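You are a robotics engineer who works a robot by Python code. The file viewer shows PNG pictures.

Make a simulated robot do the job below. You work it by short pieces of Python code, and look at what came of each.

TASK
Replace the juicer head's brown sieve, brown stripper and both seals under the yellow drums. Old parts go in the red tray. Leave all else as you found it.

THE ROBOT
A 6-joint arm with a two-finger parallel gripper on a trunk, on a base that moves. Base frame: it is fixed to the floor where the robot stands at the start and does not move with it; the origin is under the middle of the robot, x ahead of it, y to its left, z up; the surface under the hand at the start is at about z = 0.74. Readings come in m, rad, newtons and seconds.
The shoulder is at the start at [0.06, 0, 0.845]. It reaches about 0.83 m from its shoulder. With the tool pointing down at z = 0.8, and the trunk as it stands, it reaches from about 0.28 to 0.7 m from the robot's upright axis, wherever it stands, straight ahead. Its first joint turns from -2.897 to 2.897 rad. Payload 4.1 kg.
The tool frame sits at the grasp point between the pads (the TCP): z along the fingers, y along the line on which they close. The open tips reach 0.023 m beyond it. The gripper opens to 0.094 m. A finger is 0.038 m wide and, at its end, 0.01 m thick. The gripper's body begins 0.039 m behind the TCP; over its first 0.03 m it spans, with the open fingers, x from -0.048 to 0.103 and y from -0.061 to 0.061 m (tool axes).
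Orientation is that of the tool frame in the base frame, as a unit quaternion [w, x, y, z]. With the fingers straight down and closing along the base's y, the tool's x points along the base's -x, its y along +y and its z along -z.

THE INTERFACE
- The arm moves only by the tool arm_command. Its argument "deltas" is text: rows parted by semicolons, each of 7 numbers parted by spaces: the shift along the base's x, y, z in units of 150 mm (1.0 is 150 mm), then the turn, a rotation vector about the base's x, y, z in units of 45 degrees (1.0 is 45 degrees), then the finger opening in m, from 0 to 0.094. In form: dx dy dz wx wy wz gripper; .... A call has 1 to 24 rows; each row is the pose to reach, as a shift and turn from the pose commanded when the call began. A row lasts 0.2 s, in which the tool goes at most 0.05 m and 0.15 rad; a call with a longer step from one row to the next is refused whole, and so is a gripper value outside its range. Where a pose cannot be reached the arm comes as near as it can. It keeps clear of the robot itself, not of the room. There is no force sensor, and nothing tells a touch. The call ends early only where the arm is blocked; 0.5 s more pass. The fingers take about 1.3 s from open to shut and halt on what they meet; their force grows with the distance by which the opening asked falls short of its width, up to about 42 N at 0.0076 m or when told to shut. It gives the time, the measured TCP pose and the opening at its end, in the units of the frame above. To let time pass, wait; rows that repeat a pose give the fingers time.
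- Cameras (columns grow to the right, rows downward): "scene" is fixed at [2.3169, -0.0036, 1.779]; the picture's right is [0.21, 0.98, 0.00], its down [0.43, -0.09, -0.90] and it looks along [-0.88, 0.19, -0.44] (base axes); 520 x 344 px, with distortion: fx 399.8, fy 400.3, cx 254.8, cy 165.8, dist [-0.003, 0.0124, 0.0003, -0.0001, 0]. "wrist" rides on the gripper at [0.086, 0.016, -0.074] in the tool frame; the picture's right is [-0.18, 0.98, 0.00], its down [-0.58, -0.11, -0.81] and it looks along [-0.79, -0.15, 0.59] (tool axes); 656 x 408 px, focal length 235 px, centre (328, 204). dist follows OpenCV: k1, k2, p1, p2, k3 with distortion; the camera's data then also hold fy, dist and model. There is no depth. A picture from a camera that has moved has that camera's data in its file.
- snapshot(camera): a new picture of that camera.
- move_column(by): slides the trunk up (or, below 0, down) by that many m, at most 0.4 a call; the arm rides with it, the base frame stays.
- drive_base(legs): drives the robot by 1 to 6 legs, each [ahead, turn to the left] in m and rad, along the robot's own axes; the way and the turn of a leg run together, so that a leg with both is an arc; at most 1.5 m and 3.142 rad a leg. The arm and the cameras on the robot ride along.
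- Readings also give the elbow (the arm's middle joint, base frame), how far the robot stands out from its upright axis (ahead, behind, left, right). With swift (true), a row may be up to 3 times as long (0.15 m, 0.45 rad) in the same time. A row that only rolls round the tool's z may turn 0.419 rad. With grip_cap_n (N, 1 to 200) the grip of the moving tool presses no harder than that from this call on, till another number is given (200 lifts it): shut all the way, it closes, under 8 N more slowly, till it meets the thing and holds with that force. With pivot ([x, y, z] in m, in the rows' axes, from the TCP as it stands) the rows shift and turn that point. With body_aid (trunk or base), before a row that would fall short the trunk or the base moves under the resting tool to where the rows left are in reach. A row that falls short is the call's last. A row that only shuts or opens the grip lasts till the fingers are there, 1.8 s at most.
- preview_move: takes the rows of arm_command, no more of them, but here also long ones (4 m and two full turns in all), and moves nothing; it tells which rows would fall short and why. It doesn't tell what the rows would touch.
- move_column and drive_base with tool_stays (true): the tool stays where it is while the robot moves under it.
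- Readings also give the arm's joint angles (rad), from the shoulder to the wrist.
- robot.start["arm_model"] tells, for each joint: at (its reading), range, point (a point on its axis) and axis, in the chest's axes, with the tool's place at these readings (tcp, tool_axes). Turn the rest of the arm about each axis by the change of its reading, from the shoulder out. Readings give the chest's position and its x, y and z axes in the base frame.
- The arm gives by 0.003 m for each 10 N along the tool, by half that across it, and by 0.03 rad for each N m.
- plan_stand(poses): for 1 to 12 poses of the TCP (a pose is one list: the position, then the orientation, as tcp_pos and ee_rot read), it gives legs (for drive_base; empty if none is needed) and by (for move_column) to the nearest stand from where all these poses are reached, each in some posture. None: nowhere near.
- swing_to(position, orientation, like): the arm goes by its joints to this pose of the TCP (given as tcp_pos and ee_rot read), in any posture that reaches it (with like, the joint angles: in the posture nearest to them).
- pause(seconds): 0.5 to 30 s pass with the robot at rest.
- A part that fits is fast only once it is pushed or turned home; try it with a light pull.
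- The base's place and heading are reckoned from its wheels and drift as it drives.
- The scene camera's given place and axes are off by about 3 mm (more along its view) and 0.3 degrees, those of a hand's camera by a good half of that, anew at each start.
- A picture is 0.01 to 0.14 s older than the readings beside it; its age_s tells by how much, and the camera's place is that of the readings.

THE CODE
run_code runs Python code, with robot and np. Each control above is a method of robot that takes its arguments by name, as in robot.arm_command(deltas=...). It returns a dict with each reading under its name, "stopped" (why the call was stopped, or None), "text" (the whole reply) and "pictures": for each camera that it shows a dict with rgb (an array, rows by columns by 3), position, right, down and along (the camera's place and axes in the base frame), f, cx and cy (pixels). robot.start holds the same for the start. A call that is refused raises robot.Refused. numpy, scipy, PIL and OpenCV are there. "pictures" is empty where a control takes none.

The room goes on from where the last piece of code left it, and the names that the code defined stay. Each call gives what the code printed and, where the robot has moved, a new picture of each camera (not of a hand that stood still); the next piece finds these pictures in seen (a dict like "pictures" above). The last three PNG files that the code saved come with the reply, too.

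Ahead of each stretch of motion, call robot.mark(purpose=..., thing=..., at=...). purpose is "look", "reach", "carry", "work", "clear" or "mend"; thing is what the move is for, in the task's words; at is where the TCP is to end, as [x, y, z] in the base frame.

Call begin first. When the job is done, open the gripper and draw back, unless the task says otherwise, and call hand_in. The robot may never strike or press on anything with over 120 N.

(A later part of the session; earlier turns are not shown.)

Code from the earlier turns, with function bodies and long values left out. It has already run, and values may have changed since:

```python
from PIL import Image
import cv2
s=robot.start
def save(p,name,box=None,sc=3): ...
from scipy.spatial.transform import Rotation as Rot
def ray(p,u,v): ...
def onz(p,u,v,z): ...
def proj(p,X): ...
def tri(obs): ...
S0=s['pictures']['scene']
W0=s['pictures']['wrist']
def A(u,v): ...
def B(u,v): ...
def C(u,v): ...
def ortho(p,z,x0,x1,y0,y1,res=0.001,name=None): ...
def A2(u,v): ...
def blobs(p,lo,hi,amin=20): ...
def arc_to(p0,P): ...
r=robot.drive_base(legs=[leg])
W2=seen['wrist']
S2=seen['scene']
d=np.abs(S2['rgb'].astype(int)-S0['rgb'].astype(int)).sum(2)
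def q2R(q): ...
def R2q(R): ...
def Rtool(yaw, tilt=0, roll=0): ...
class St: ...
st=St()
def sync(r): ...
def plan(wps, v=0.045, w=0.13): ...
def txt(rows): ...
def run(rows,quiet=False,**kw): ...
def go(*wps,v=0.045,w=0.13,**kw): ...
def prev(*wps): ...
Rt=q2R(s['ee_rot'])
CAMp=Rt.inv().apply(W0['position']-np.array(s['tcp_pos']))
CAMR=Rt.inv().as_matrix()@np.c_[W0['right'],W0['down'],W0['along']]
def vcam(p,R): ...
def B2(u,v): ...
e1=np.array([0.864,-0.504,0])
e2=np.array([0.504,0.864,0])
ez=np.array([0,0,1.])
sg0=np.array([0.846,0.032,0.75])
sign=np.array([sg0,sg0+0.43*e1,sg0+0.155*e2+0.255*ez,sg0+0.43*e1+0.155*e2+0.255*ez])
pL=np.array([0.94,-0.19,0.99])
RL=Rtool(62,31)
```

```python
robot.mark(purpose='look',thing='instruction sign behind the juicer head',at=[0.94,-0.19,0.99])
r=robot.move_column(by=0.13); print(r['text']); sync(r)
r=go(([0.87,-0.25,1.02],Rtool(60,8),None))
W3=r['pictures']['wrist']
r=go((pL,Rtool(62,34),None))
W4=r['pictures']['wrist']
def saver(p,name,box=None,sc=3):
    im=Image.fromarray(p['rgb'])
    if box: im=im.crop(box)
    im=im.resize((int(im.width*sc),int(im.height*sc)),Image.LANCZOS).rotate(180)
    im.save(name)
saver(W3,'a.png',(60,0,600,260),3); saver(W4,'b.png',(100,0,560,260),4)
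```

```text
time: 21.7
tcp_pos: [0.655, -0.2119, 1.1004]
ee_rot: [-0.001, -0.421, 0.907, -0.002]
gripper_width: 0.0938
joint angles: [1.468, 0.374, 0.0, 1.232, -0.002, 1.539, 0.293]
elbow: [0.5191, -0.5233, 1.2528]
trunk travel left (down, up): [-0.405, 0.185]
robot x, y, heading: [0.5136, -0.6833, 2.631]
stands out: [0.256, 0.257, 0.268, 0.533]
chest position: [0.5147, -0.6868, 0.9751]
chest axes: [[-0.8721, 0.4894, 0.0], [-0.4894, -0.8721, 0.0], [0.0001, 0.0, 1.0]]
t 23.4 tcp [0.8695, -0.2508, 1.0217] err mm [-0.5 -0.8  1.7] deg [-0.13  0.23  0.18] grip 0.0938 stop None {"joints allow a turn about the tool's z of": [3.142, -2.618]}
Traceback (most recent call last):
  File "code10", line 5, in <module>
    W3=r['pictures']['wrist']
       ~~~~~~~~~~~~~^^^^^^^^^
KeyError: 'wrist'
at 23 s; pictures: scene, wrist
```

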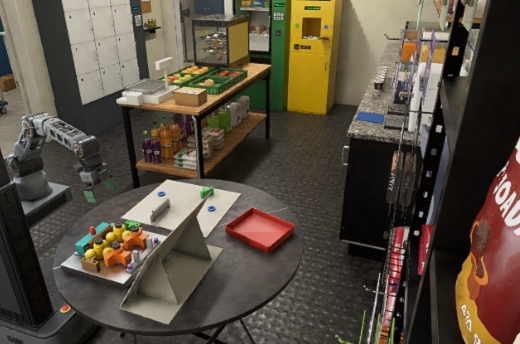

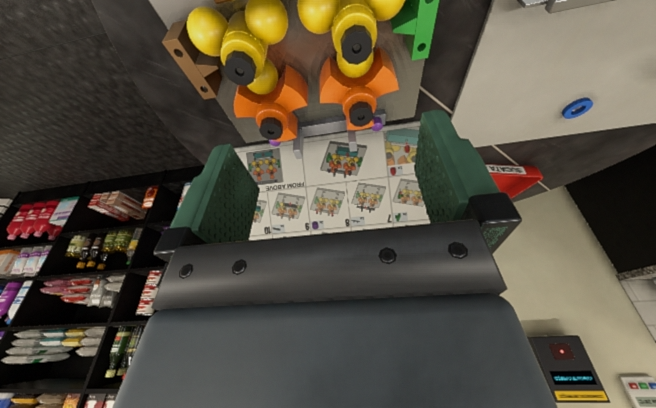

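```python
W3=seen['wrist']
def snap(c='wrist'):
    q=robot.snapshot(camera=c); p=q['pictures'][c]; p['tcp']=st.r['tcp_pos']; p['q']=st.r['ee_rot']; return p
def saver(p,name,box=None,sc=3):
    im=Image.fromarray(p['rgb'])
    if box: im=im.crop(box)
    im=im.resize((int(im.width*sc),int(im.height*sc)),Image.LANCZOS).rotate(180)
    im.save(name)
r=go((pL,Rtool(62,34),None))
W4=snap()
saver(W3,'a.png',(140,0,480,240),4); saver(W4,'b.png',(100,0,560,260),4)
```

```text
t 24.6 tcp [0.9382, -0.1909, 0.9885] err mm [-1.8 -0.9 -1.5] deg [-0.05 -0.07  0.  ] grip 0.0938 stop None {"joints allow a turn about the tool's z of": [3.491, -2.443]}
at 25 s; pictures: scene, wrist, a.png, b.png
```

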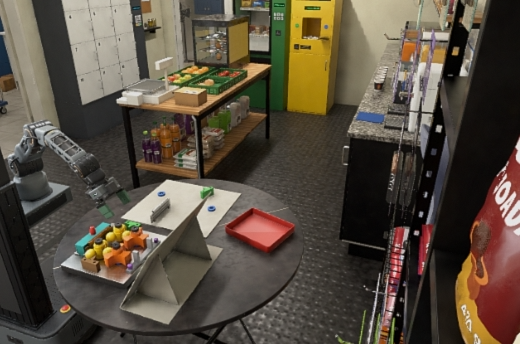

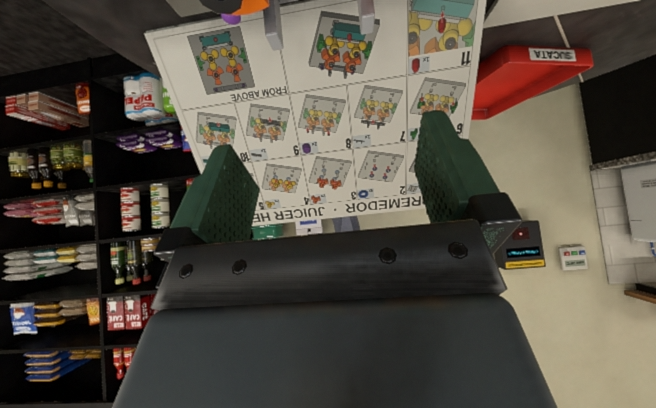

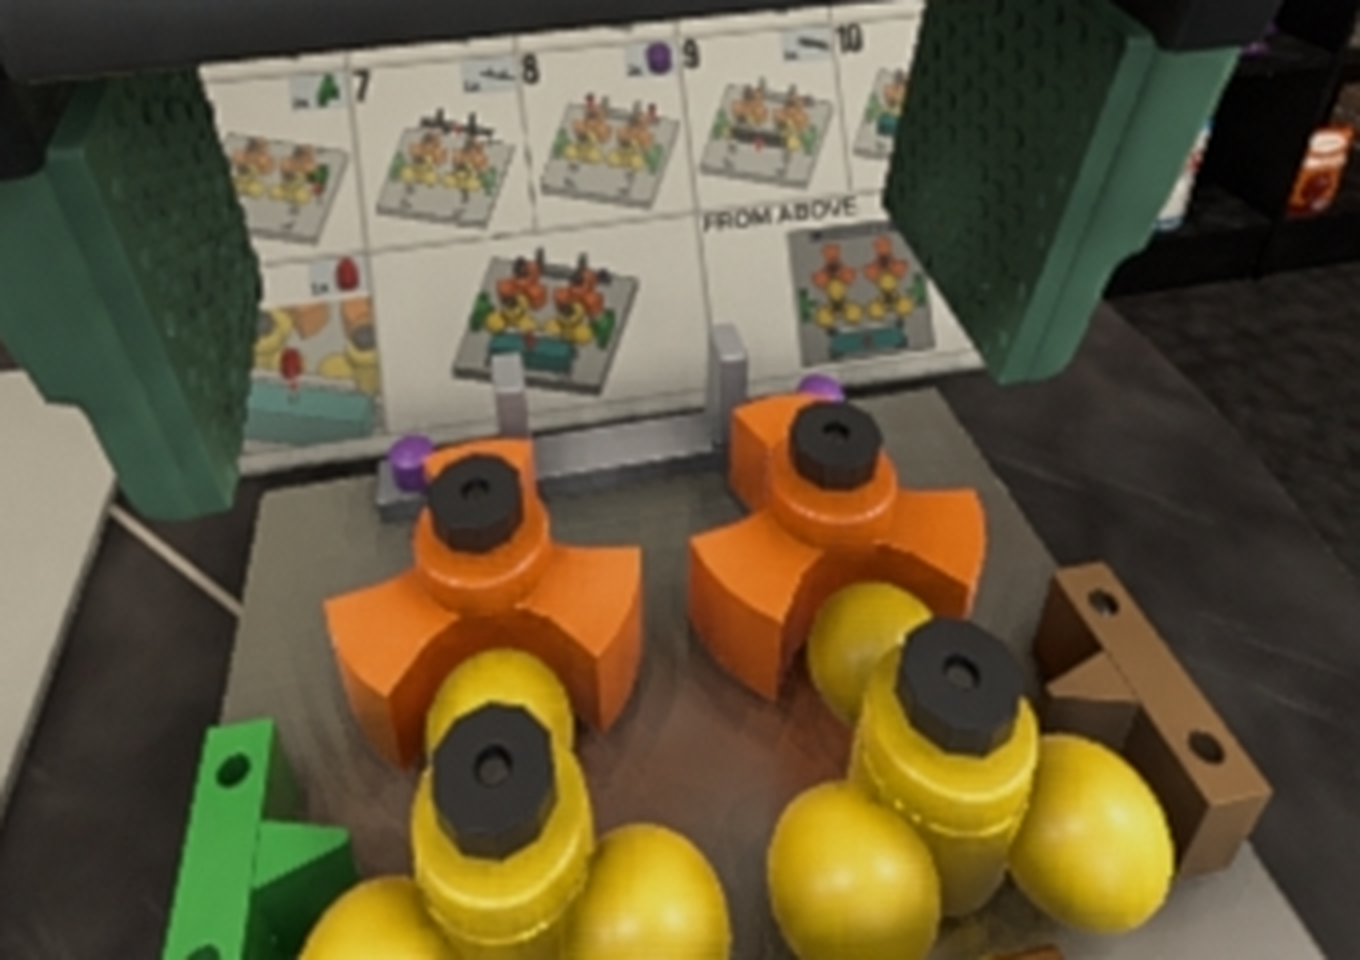

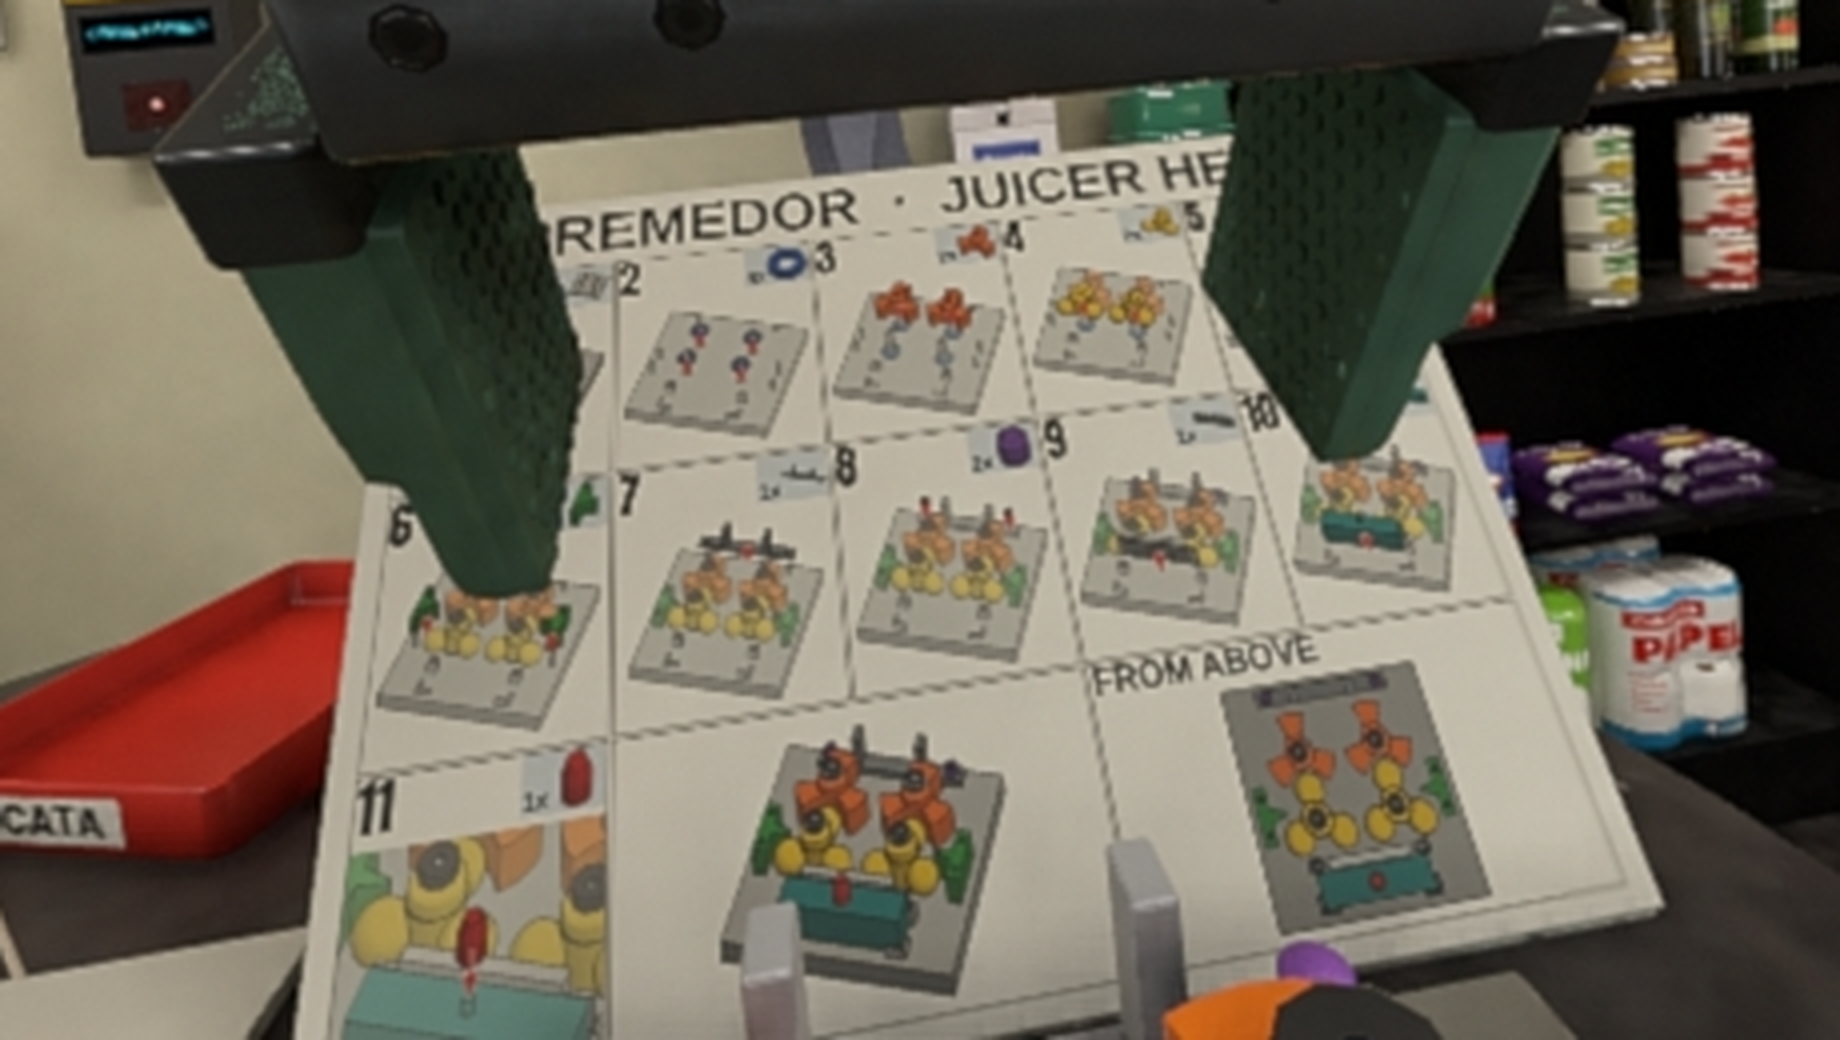

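```python
def unr(box,sc):
    x0,y0,x1,y1=box
    return lambda u,v:(x1-u/sc-0.5,y1-v/sc-0.5)
a3=unr((140,0,480,240),4); a4=unr((100,0,560,260),4)
for n,u3,u4 in [('purple icon',(657,57),(1013,445)),('red icon',(347,273),(577,775)),('F',(706,222),(1097,682)),('fa knob',(869,343),(1378,881)),('post L',(508,365),(770,925)),('post R',(728,340),(1143,870))]:
    print(n,tri([(W3,*a3(*u3)),(W4,*a4(*u4))]))
for n,u3,u2 in [('nutYR',(960,672),(376,587)),('nutOL',(475,488),(673,617)),('gs hole far',(233,770),(758,481))]:
    print(n,tri([(W3,*a3(*u3)),(W2,*B2(*u2))]))
```

```text
purple icon (array([ 1.1027, -0.0123,  0.8967]), [0.2, 0.2])
red icon (array([0.9404, 0.0242, 0.8259]), [0.3, 0.3])
F (array([ 1.0928, -0.0569,  0.8244]), [1.0, 1.0])
fa knob (array([ 1.1352, -0.1293,  0.7696]), [1.1, 1.1])
post L (array([ 0.949 , -0.095 ,  0.8438]), [0.5, 0.5])
post R (array([ 1.0268, -0.1334,  0.8353]), [0.7, 0.7])
nutYR (array([ 0.964 , -0.2712,  0.8515]), [0.2, 0.2])
nutOL (array([ 0.9068, -0.1387,  0.846 ]), [1.8, 1.8])
gs hole far (array([ 0.8183, -0.145 ,  0.8101]), [0.3, 0.3])
at 25 s; pictures: none, as the robot has not moved
```

```python
Pa,Pb,Pc=np.array([1.1027,-0.0123,0.8967]),np.array([0.9404,0.0242,0.8259]),np.array([1.1352,-0.1293,0.7696])
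nS=np.cross(Pb-Pa,Pc-Pa); nS/=np.linalg.norm(nS); print(nS)
def onplane(p,u,v,P0,n):
    o,d=ray(p,u,v); return o+d*((P0-o)@n)/(d@n)
c5=onplane(W4,*a4(1300,300),Pa,nS); c9=onplane(W4,*a4(1165,550),Pa,nS); c4=onplane(W4,*a4(1110,320),Pa,nS); c10=onplane(W4,*a4(1375,520),Pa,nS);i5=onplane(W4,*a4(1340,210),Pa,nS)
print(c5,c9,c4,c10)
for p,yaw,tl in [([1.03,-0.18,0.98],45,45),([1.04,-0.17,0.98],45,50),([1.06,-0.16,0.985],45,55)]:
    V=vcam(p,Rtool(yaw,tl)); print(proj(V,[c5,c9,c4,c10,i5]).round(0).tolist(),np.linalg.norm(V['position']-c5),(np.array(p)-Pa)@nS)
    prev((p,Rtool(yaw,tl)))
```

```text
[-0.4067 -0.7216  0.5603]
[ 1.2326 -0.0565  0.934 ] [ 1.1309 -0.0581  0.8582] [ 1.16   -0.0145  0.9354] [ 1.2023 -0.099   0.8574]
[[307.0, 147.0], [346.0, 60.0], [363.0, 138.0], [282.0, 80.0], [298.0, 172.0]] 0.3546582188643302 0.19724872088616574
every row is in reach
[[302.0, 132.0], [343.0, 35.0], [362.0, 122.0], [272.0, 58.0], [293.0, 159.0]] 0.3387782039777923 0.1859658489060824
every row is in reach
[[300.0, 112.0], [347.0, -7.0], [367.0, 100.0], [264.0, 24.0], [290.0, 142.0]] 0.3142162900711141 0.17341744100269113
every row is in reach
at 25 s; pictures: scene, wrist
```

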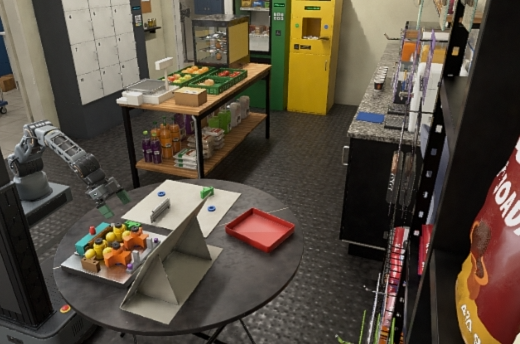

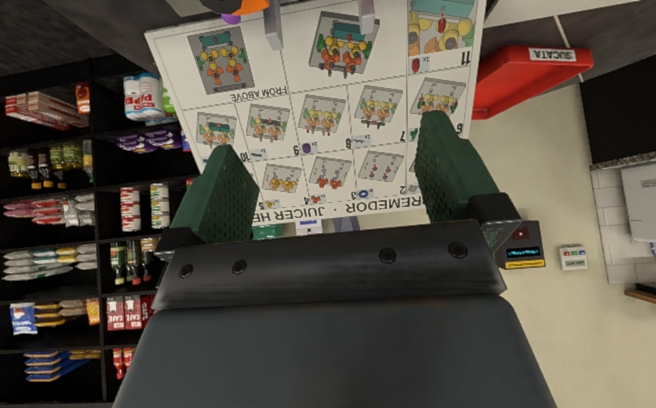

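```python
robot.mark(purpose='look',thing='step 5 on the instruction sign',at=[1.055,-0.165,0.975])
r=go(([1.055,-0.165,0.975],Rtool(45,51),None))
def snapN(n=6):
    L=[snap() for _ in range(n)]
    p=dict(L[0]); p['rgb']=np.mean([l['rgb'].astype(float) for l in L],0).round().astype(np.uint8)
    return p
W5=snapN()
def rect(p,P0,ax,ay,w,h,res,name):
    xs=np.arange(-w/2,w/2,res); ys=np.arange(h/2,-h/2,-res)
    X,Y=np.meshgrid(xs,ys); P=P0+X.reshape(-1,1)*ax+Y.reshape(-1,1)*ay
    uv=proj(p,P).astype(np.float32)
    im=cv2.remap(p['rgb'],uv[:,0].reshape(X.shape),uv[:,1].reshape(X.shape),cv2.INTER_LANCZOS4)
    Image.fromarray(im).save(name); return im
upS=np.cross(nS,e1); upS/=np.linalg.norm(upS)
rect(W5,(c5+c9)/2-0.02*e1,e1,upS,0.30,0.21,0.0002,'a.png');
```

```text
t 25.8 tcp [1.0553, -0.1674, 0.9749] err mm [ 0.3 -2.4 -0.1] deg [0.03 0.05 0.26] grip 0.0938 stop None {"joints allow a turn about the tool's z of": [3.142, -2.793]}
at 26 s; pictures: scene, wrist, a.png
```

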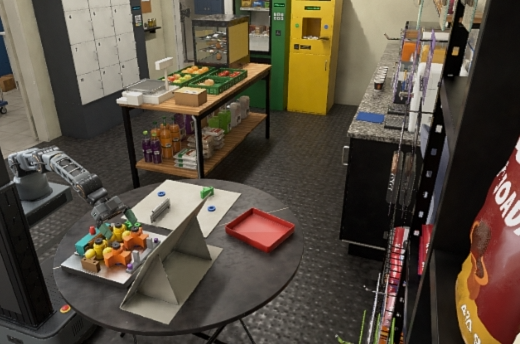

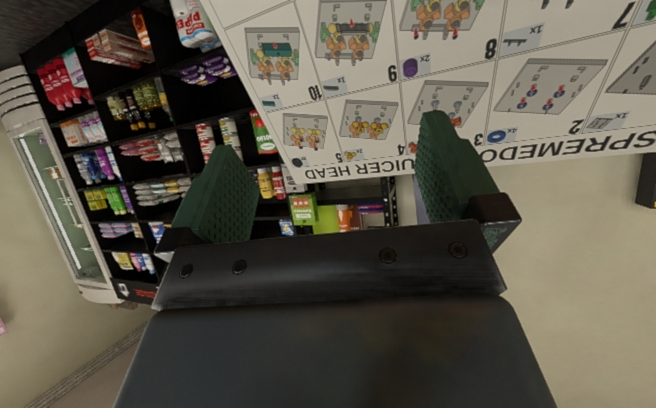

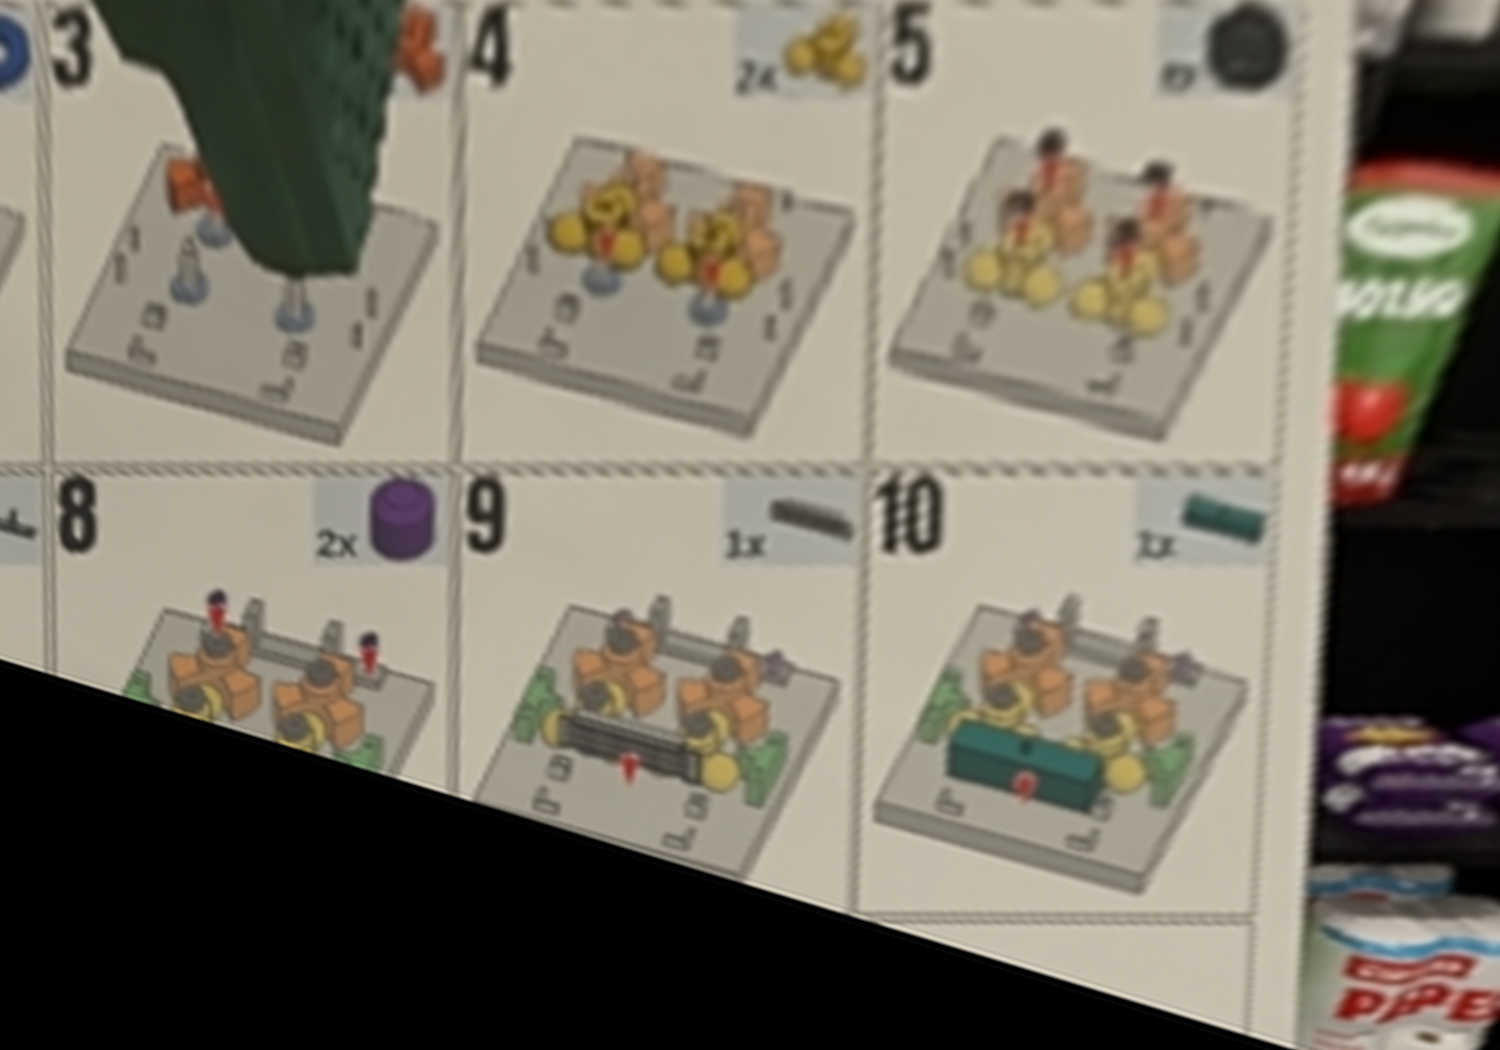

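```python
O=np.array([0.9295,-0.2185,0]); YAW=59.75
def J(a,b,z): return O+a*e1+b*e2+z*ez
def toJ(X): X=np.array(X)-O; return np.array([X@e1,X@e2,X[2]])
robot.mark(purpose='reach',thing='teal trough in front of the sieve',at=J(0,-0.11,0.94).tolist())
r=go((J(0.05,-0.06,0.97),Rtool(YAW,0),None))
W6=snapN(4)
r=go((J(0.0,-0.115,0.93),Rtool(YAW,0),None))
W7=snapN(4)
saver(W6,'a.png',(140,0,600,240),4); saver(W7,'b.png',(100,0,560,240),4)
```

```text
t 27.8 tcp [0.9416, -0.2971, 0.9688] err mm [-0.9 -1.6 -1.2] deg [ 0.16 -0.04 -0.  ] grip 0.0938 stop None {"joints allow a turn about the tool's z of": [3.316, -2.618]}
t 28.6 tcp [0.8723, -0.3207, 0.9305] err mm [ 0.8 -2.8  0.5] deg [ 0.21 -0.14 -0.16] grip 0.0938 stop None {"joints allow a turn about the tool's z of": [3.316, -2.618]}
at 29 s; pictures: scene, wrist, a.png, b.png
```

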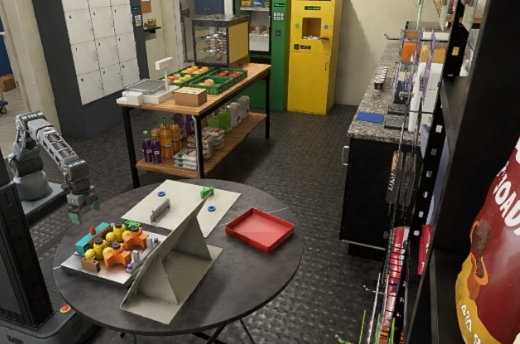

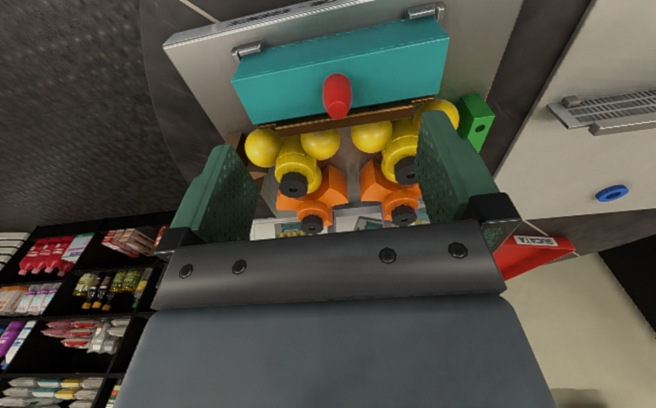

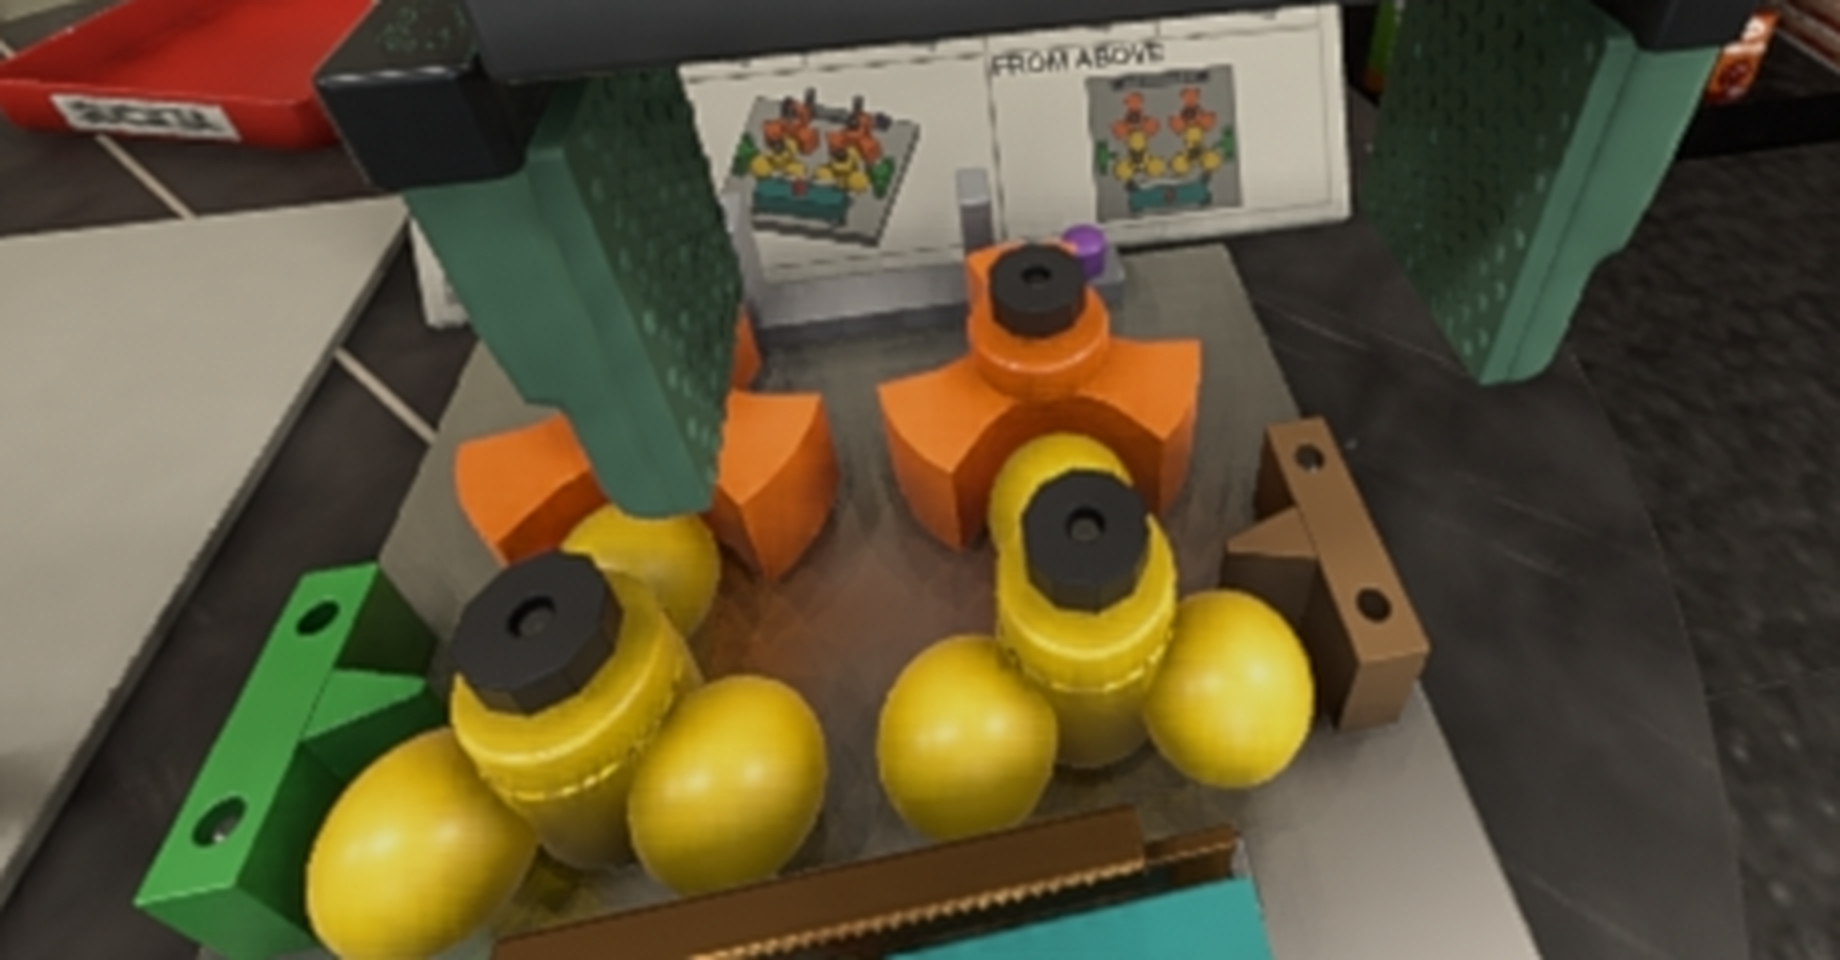

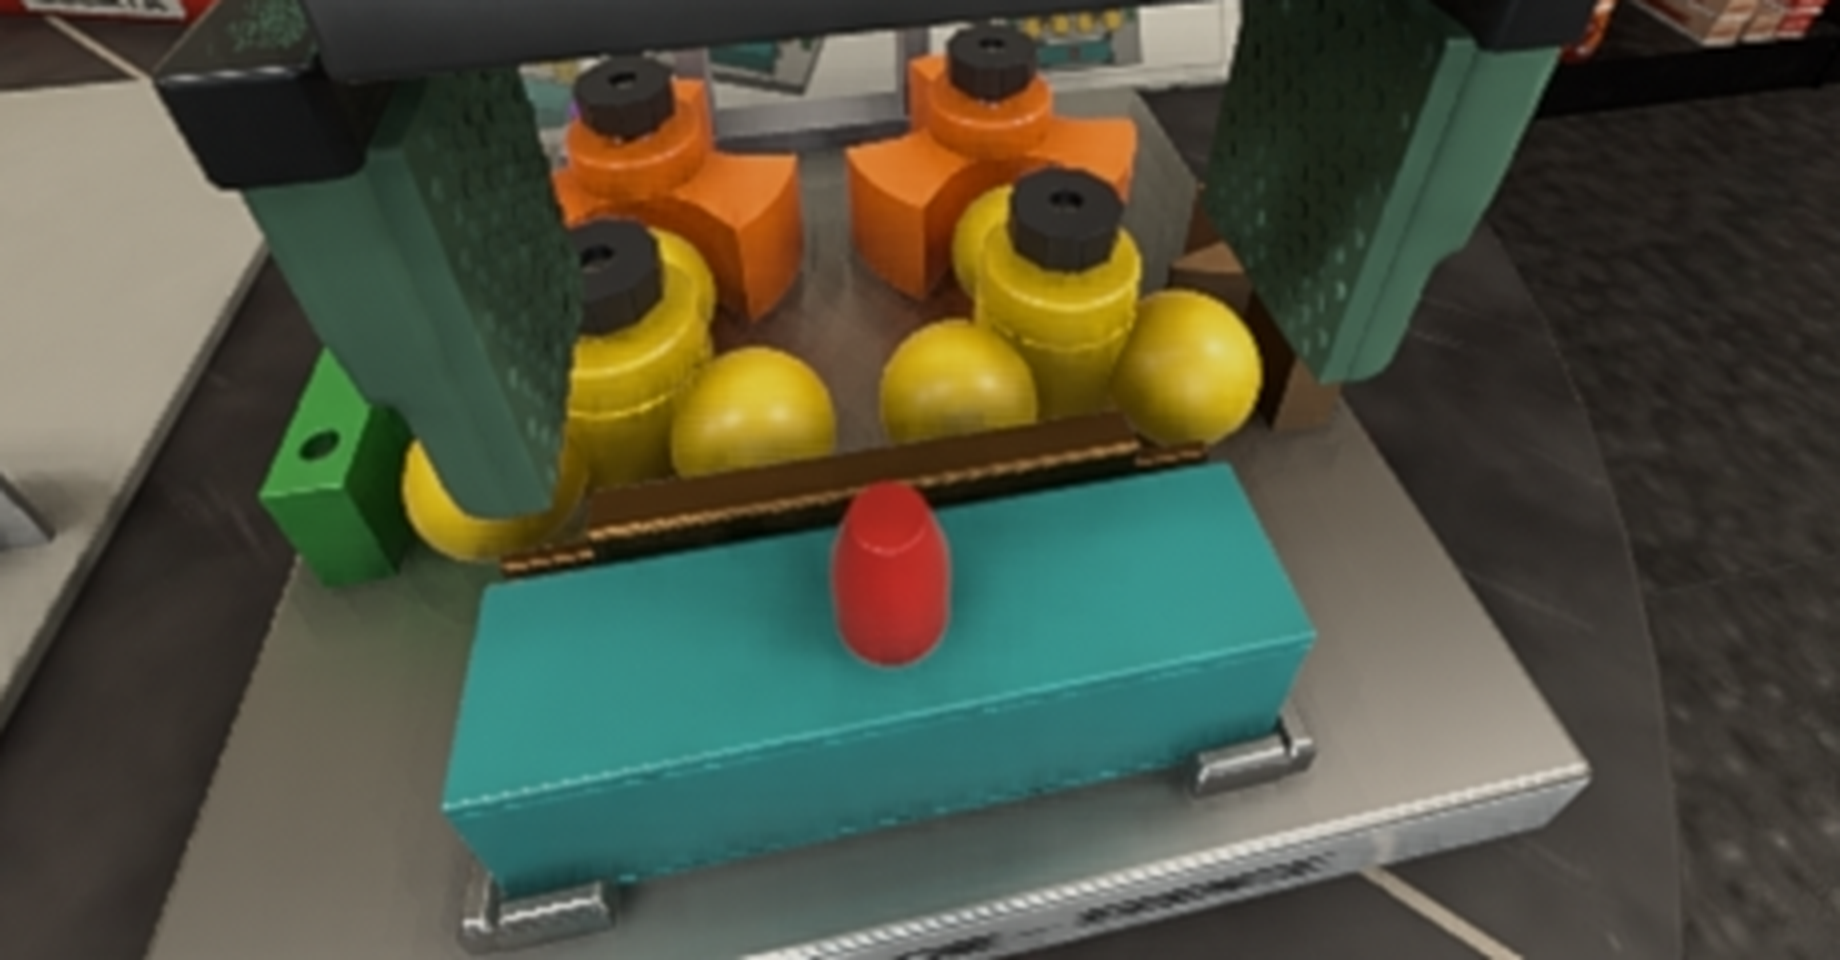

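```python
a6=unr((140,0,600,240),4); a7=unr((100,0,560,240),4)
def T(n,*obs):
    X,e=tri([(W,*f(*uv)) for W,f,uv in obs]); print(n,toJ(X),e); return X
T('nutYR',(W3,a3,(960,672)),(W6,a6,(1085,523)),(W7,a7,(1066,200)),(W2,B2,(376,587)))
T('nutYL',(W3,a3,(493,767)),(W6,a6,(532,616)),(W7,a7,(596,256)))
T('nutOR',(W3,a3,(836,430)),(W6,a6,(1036,274)),(W7,a7,(991,43)))
T('nutOL',(W3,a3,(475,488)),(W7,a7,(624,80)),(W2,B2,(673,617)))
T('g far',(W3,a3,(233,770)),(W6,a6,(317,617)),(W2,B2,(758,481)))
T('g near',(W6,a6,(218,821)),(W7,a7,(320,445)),(W2,B2,(712,417)))
T('b far',(W3,a3,(1103,602)),(W6,a6,(1309,457)))
T('b near',(W3,a3,(1205,746)),(W6,a6,(1373,604)),(W2,B2,(294,541)))
T('tr FL',(W7,a7,(444,806)),(W2,B2,(459,293)))
T('tr FR',(W7,a7,(1315,634)),(W2,B2,(166,411)))
T('tr BR',(W7,a7,(1228,463)),(W2,B2,(258,473)),(W6,a6,(1252,878)))
T('tr BL',(W7,a7,(484,588)),(W2,B2,(533,375)))
T('red top',(W7,a7,(889,517)),(W2,B2,(310,440)))
T('sv rail BR',(W7,a7,(1116,412)),(W6,a6,(1136,806)))
T('sv rail FR',(W7,a7,(1137,442)),(W6,a6,(1146,855)))
T('sv top R',(W7,a7,(1203,443)),(W6,a6,(1232,826)))
T('plate FR',(W7,a7,(1590,769)),(W2,B2,(92,350)))
T('plate BR',(W6,a6,(1225,244)),(W3,a3,(935,389)),(W7,a7,(1138,90)))
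T('ball R in',(W6,a6,(966,738)),(W7,a7,(958,392)),(W3,a3,(853,875)))
T('ball R out',(W6,a6,(1229,688)),(W7,a7,(1187,369)),(W3,a3,(1090,833)))
T('ball L in',(W6,a6,(728,787)),(W7,a7,(753,428)))
T('orange tip',(W6,a6,(954,470)),(W7,a7,(925,203)),(W3,a3,(777,622)))
T('orange bot',(W6,a6,(962,547)),(W7,a7,(922,297)),(W3,a3,(775,699)))
```

```text
nutYR [ 0.0545 -0.0296  0.853 ] [1.1, 1.1, 0.5, 0.5]
nutYL [-0.0604 -0.0307  0.8552] [0.8, 0.8, 0.1]
nutOR [0.0548 0.0501 0.8544] [1.7, 1.4, 0.5]
nutOL [-0.0607  0.0562  0.8482] [1.3, 1.6, 2.7]
g far [-0.1337  0.0057  0.8118] [1.5, 1.3, 0.3]
g near [-0.134  -0.0387  0.8118] [1.1, 1.3, 0.4]
b far [0.1241 0.0005 0.8182] [1.5, 1.5]
b near [ 0.127  -0.0394  0.8119] [1.7, 1.7, 0.5]
tr FL [-0.0836 -0.1274  0.8191] [0.9, 0.9]
tr FR [ 0.077  -0.1278  0.8196] [0.5, 0.5]
tr BR [ 0.0757 -0.0902  0.8218] [0.8, 1.1, 1.5]
tr BL [-0.0837 -0.0892  0.8206] [0.8, 0.8]
red top [-0.0031 -0.1081  0.8489] [2.2, 2.2]
sv rail BR [ 0.0545 -0.0775  0.8293] [1.3, 1.3]
sv rail FR [ 0.055  -0.0866  0.8309] [0.5, 0.5]
sv top R [ 0.0747 -0.0817  0.819 ] [0.4, 0.4]
plate FR [ 0.1473 -0.1455  0.7685] [0.6, 0.6]
plate BR [0.1506 0.1441 0.7661] [2.1, 2.1, 1.5]
ball R in [ 0.0227 -0.0507  0.812 ] [2.0, 0.2, 2.0]
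ball R out [ 0.0854 -0.0514  0.8091] [1.0, 0.8, 1.7]
ball L in [-0.0292 -0.053   0.8126] [0.4, 0.4]
orange tip [0.025  0.0114 0.8229] [1.4, 0.9, 1.2]
orange bot [0.0247 0.0103 0.7856] [0.7, 0.5, 1.2]
at 29 s; pictures: none, as the robot has not moved
```

```python
saver(W7,'a.png',(530,70,656,215),9)
saver(W2,'b.png',(345,70,510,165),10)
saver(W2,'c.png',(180,75,260,160),14)
```

```text
at 29 s; pictures: a.png, b.png, c.png
```

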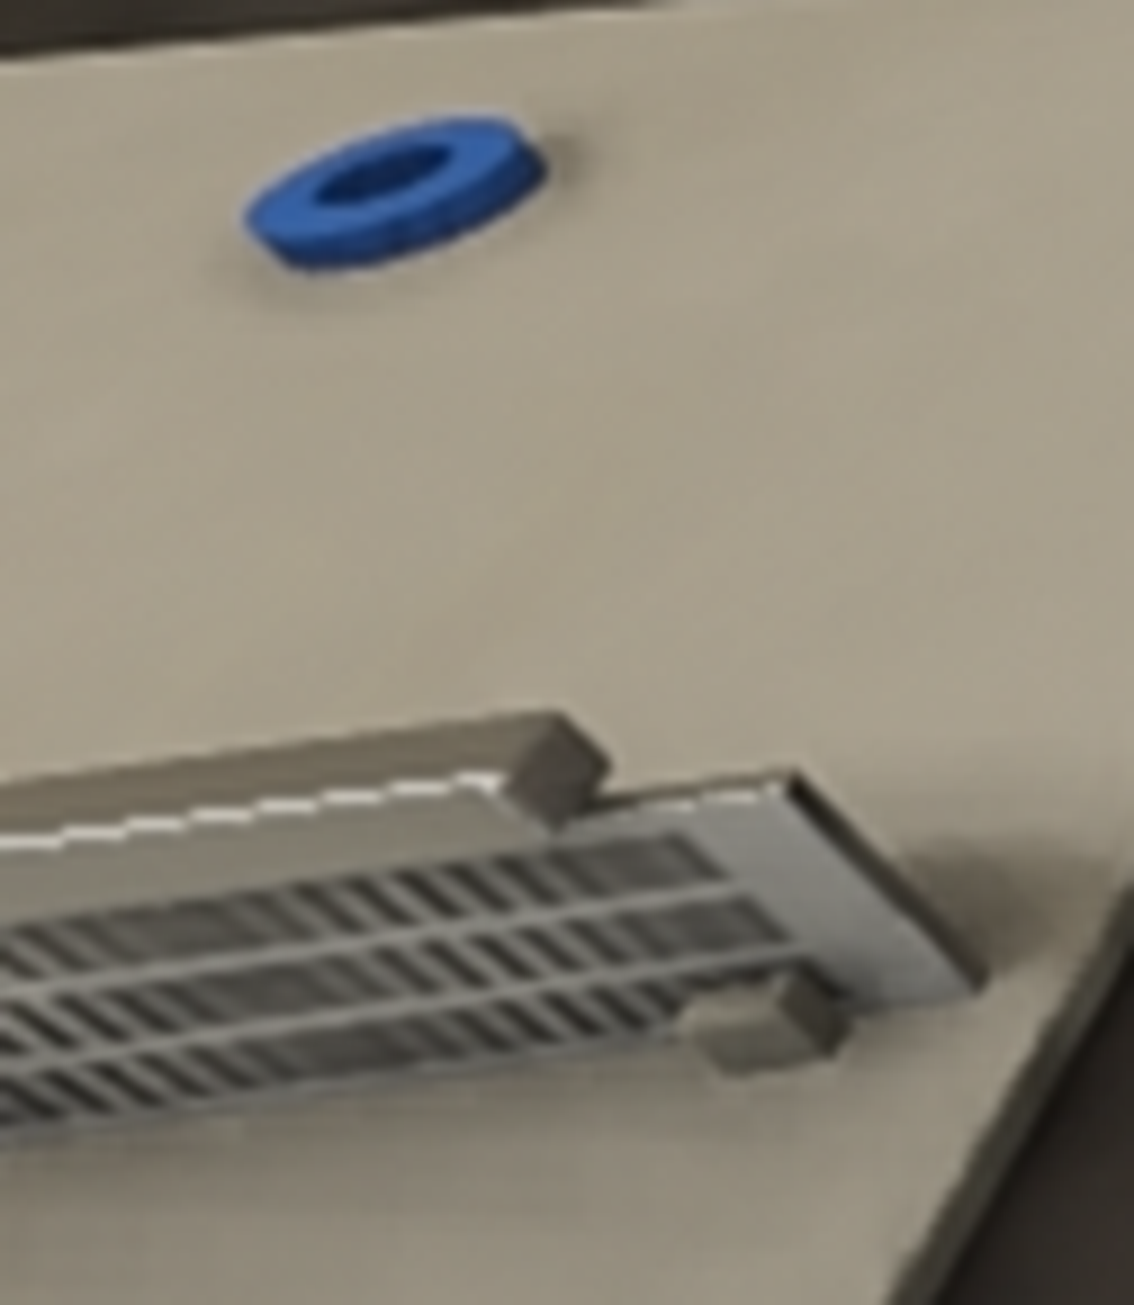

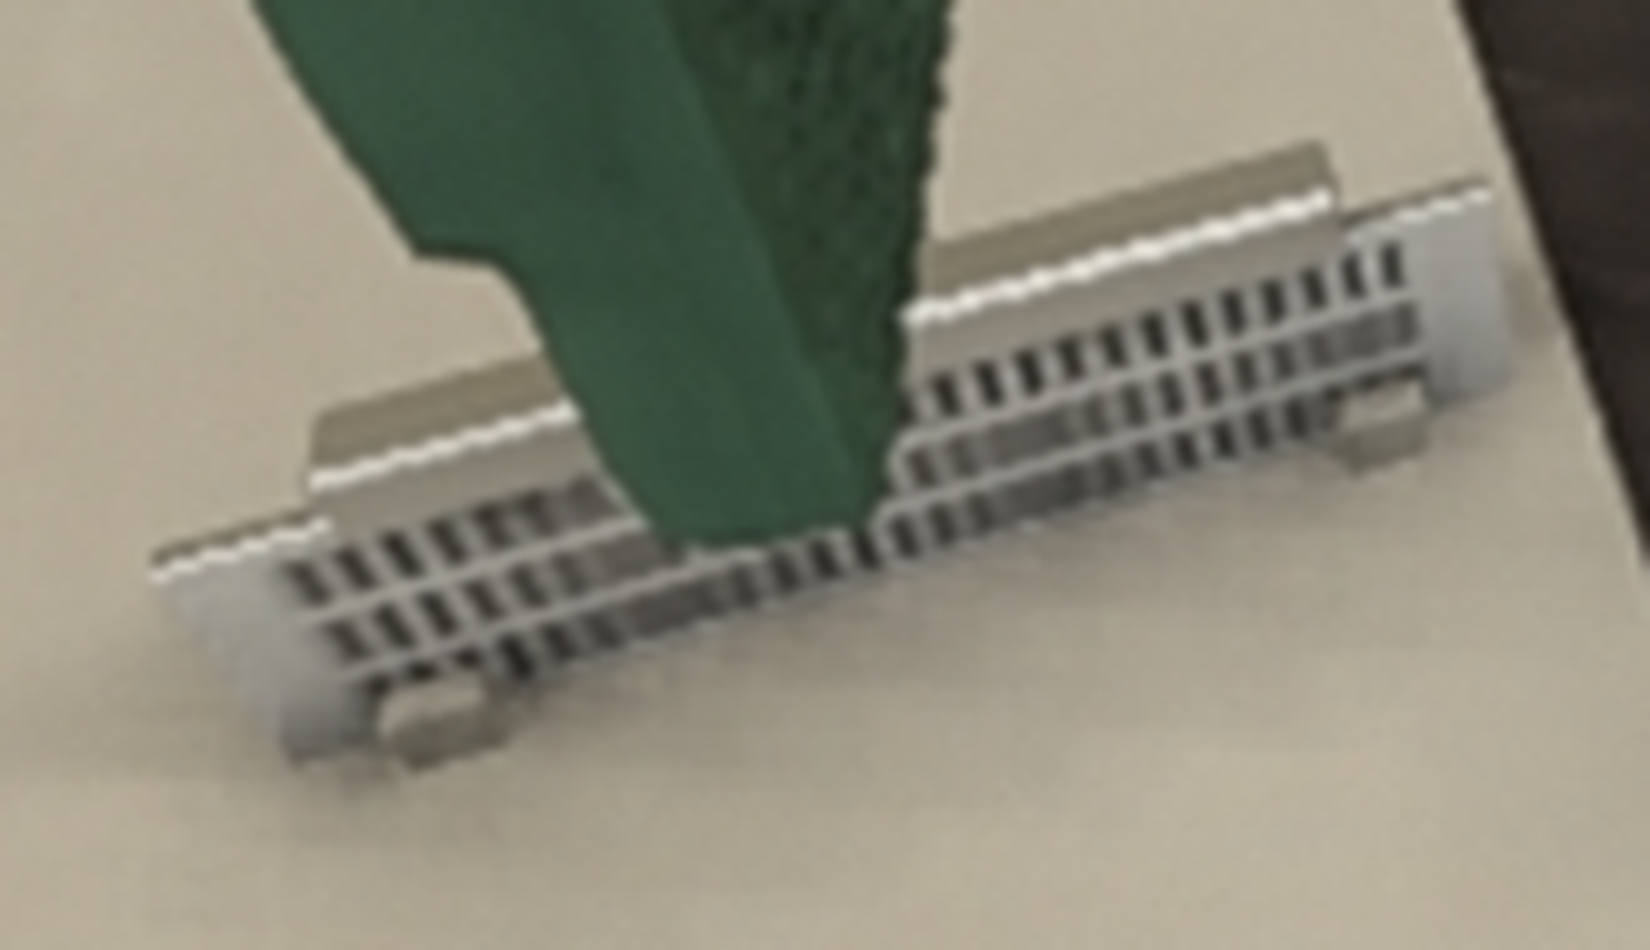

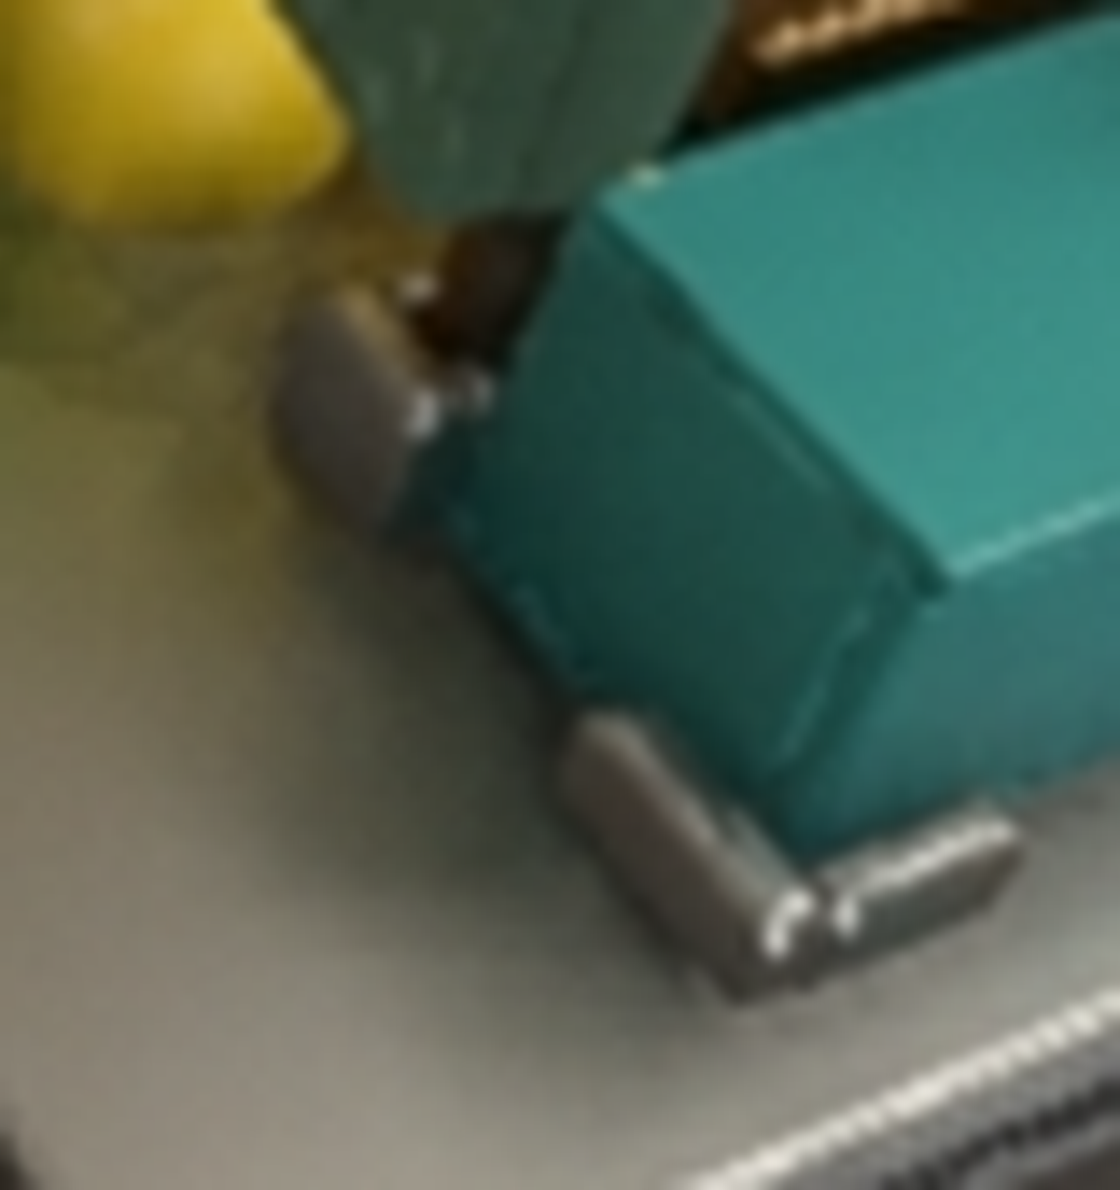

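```python
n7=unr((530,70,656,215),9); n2=unr((345,70,510,165),10)
def T2(n,*obs):
    X,e=tri([(W,*f(*uv)) for W,f,uv in obs]); print(n,X,e); return X
T2('plate top R',(W7,n7,(785,785)),(W2,n2,(1490,190)))
T2('plate bot R',(W7,n7,(978,990)),(W2,n2,(1512,385)))
T2('rail top FR',(W7,n7,(497,785)),(W2,n2,(1333,196)))
T2('rail top BR',(W7,n7,(562,710)),(W2,n2,(1320,143)))
T2('foot bot FR',(W7,n7,(835,1057)),(W2,n2,(1428,452)))
T2('foot bot FL',(W7,n7,(728,1080)),(W2,n2,(1355,472)))
T2('foot top FR',(W7,n7,(775,1000)),(W2,n2,(1422,405)))
for z in (0.747,0.75):
    pl=onz(W2,*n2(300,765),z);pr=onz(W2,*n2(1512,385),z);d=(pr-pl)/np.linalg.norm(pr-pl);nn=np.array([d[1],-d[0],0])
    print(z,pl,pr,np.linalg.norm(pr-pl),np.degrees(np.arctan2(d[1],d[0])))
    for uv in [(412,772),(505,745),(1355,472),(1428,452)]:
        X=onz(W2,*n2(*uv),z)-pl; print(X@d,X@nn)
    X=onz(W7,*n7(835,1057),z)-onz(W7,*n7(978,990),z); print('W7',X@d,X@nn)
```

```text
plate top R [ 0.7204 -0.0992  0.7892] [0.3, 0.3]
plate bot R [ 0.7199 -0.0994  0.746 ] [0.4, 0.4]
rail top FR [ 0.7004 -0.0918  0.8003] [0.1, 0.1]
rail top BR [ 0.7056 -0.0832  0.8003] [0.3, 0.3]
foot bot FR [ 0.7047 -0.0975  0.7447] [0.3, 0.3]
foot bot FL [ 0.695  -0.0931  0.746 ] [0.3, 0.3]
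foot top FR [ 0.7046 -0.0979  0.7576] [0.9, 0.9]
0.747 [ 0.5811 -0.021   0.747 ] [ 0.7192 -0.1004  0.747 ] 0.1592806549154342 -29.87978589790154
0.013432632083113768 0.006053045170380139
0.02427206745765607 0.006423803045060386
0.134674266819851 0.006063472594762256
0.14513043224706648 0.0065783289871494425
W7 -0.012890712896901569 0.006882198890761227
0.75 [ 0.5811 -0.0235  0.75  ] [ 0.7178 -0.1021  0.75  ] 0.15767608149452664 -29.879785897901534
0.01329731342545999 0.00599206754945621
0.02402755368205856 0.006359090455620557
0.13331757507888548 0.006002389929267702
0.1436684064017301 0.006512059722671781
W7 -0.012740820886472512 0.006802173322263936
at 29 s; pictures: none, as the robot has not moved
```

```python
TCAM=dict(position=CAMp,right=CAMR[:,0],down=CAMR[:,1],along=CAMR[:,2],f=234.7,cx=328.,cy=204.)
def padview(img,y,name=None):
    p=dict(TCAM); p['rgb']=img
    res=0.0001
    xs=np.arange(-0.04,0.04,res); zs=np.arange(-0.045,0.035,res)
    X,Z=np.meshgrid(xs,zs); P=np.c_[X.ravel(),np.full(X.size,y),Z.ravel()]
    uv=proj(p,P).astype(np.float32)
    im=cv2.remap(img,uv[:,0].reshape(X.shape),uv[:,1].reshape(X.shape),cv2.INTER_CUBIC)
    im=np.clip(im.astype(float)*1.6,0,255).astype(np.uint8)
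    for k in range(-4,5):
        cv2.line(im,(400+k*100,0),(400+k*100,800),(255,255,0) if k else (255,0,0),1); cv2.line(im,(0,450+k*100),(800,450+k*100),(255,255,0) if k else (255,0,0),1)
    return im
Image.fromarray(np.hstack([padview(W0['rgb'],0.0469),padview(W0['rgb'],-0.0469)])).save('a.png')
save(W0,'b.png',(140,90,540,270),4.5)
```

```text
at 29 s; pictures: a.png, b.png
```

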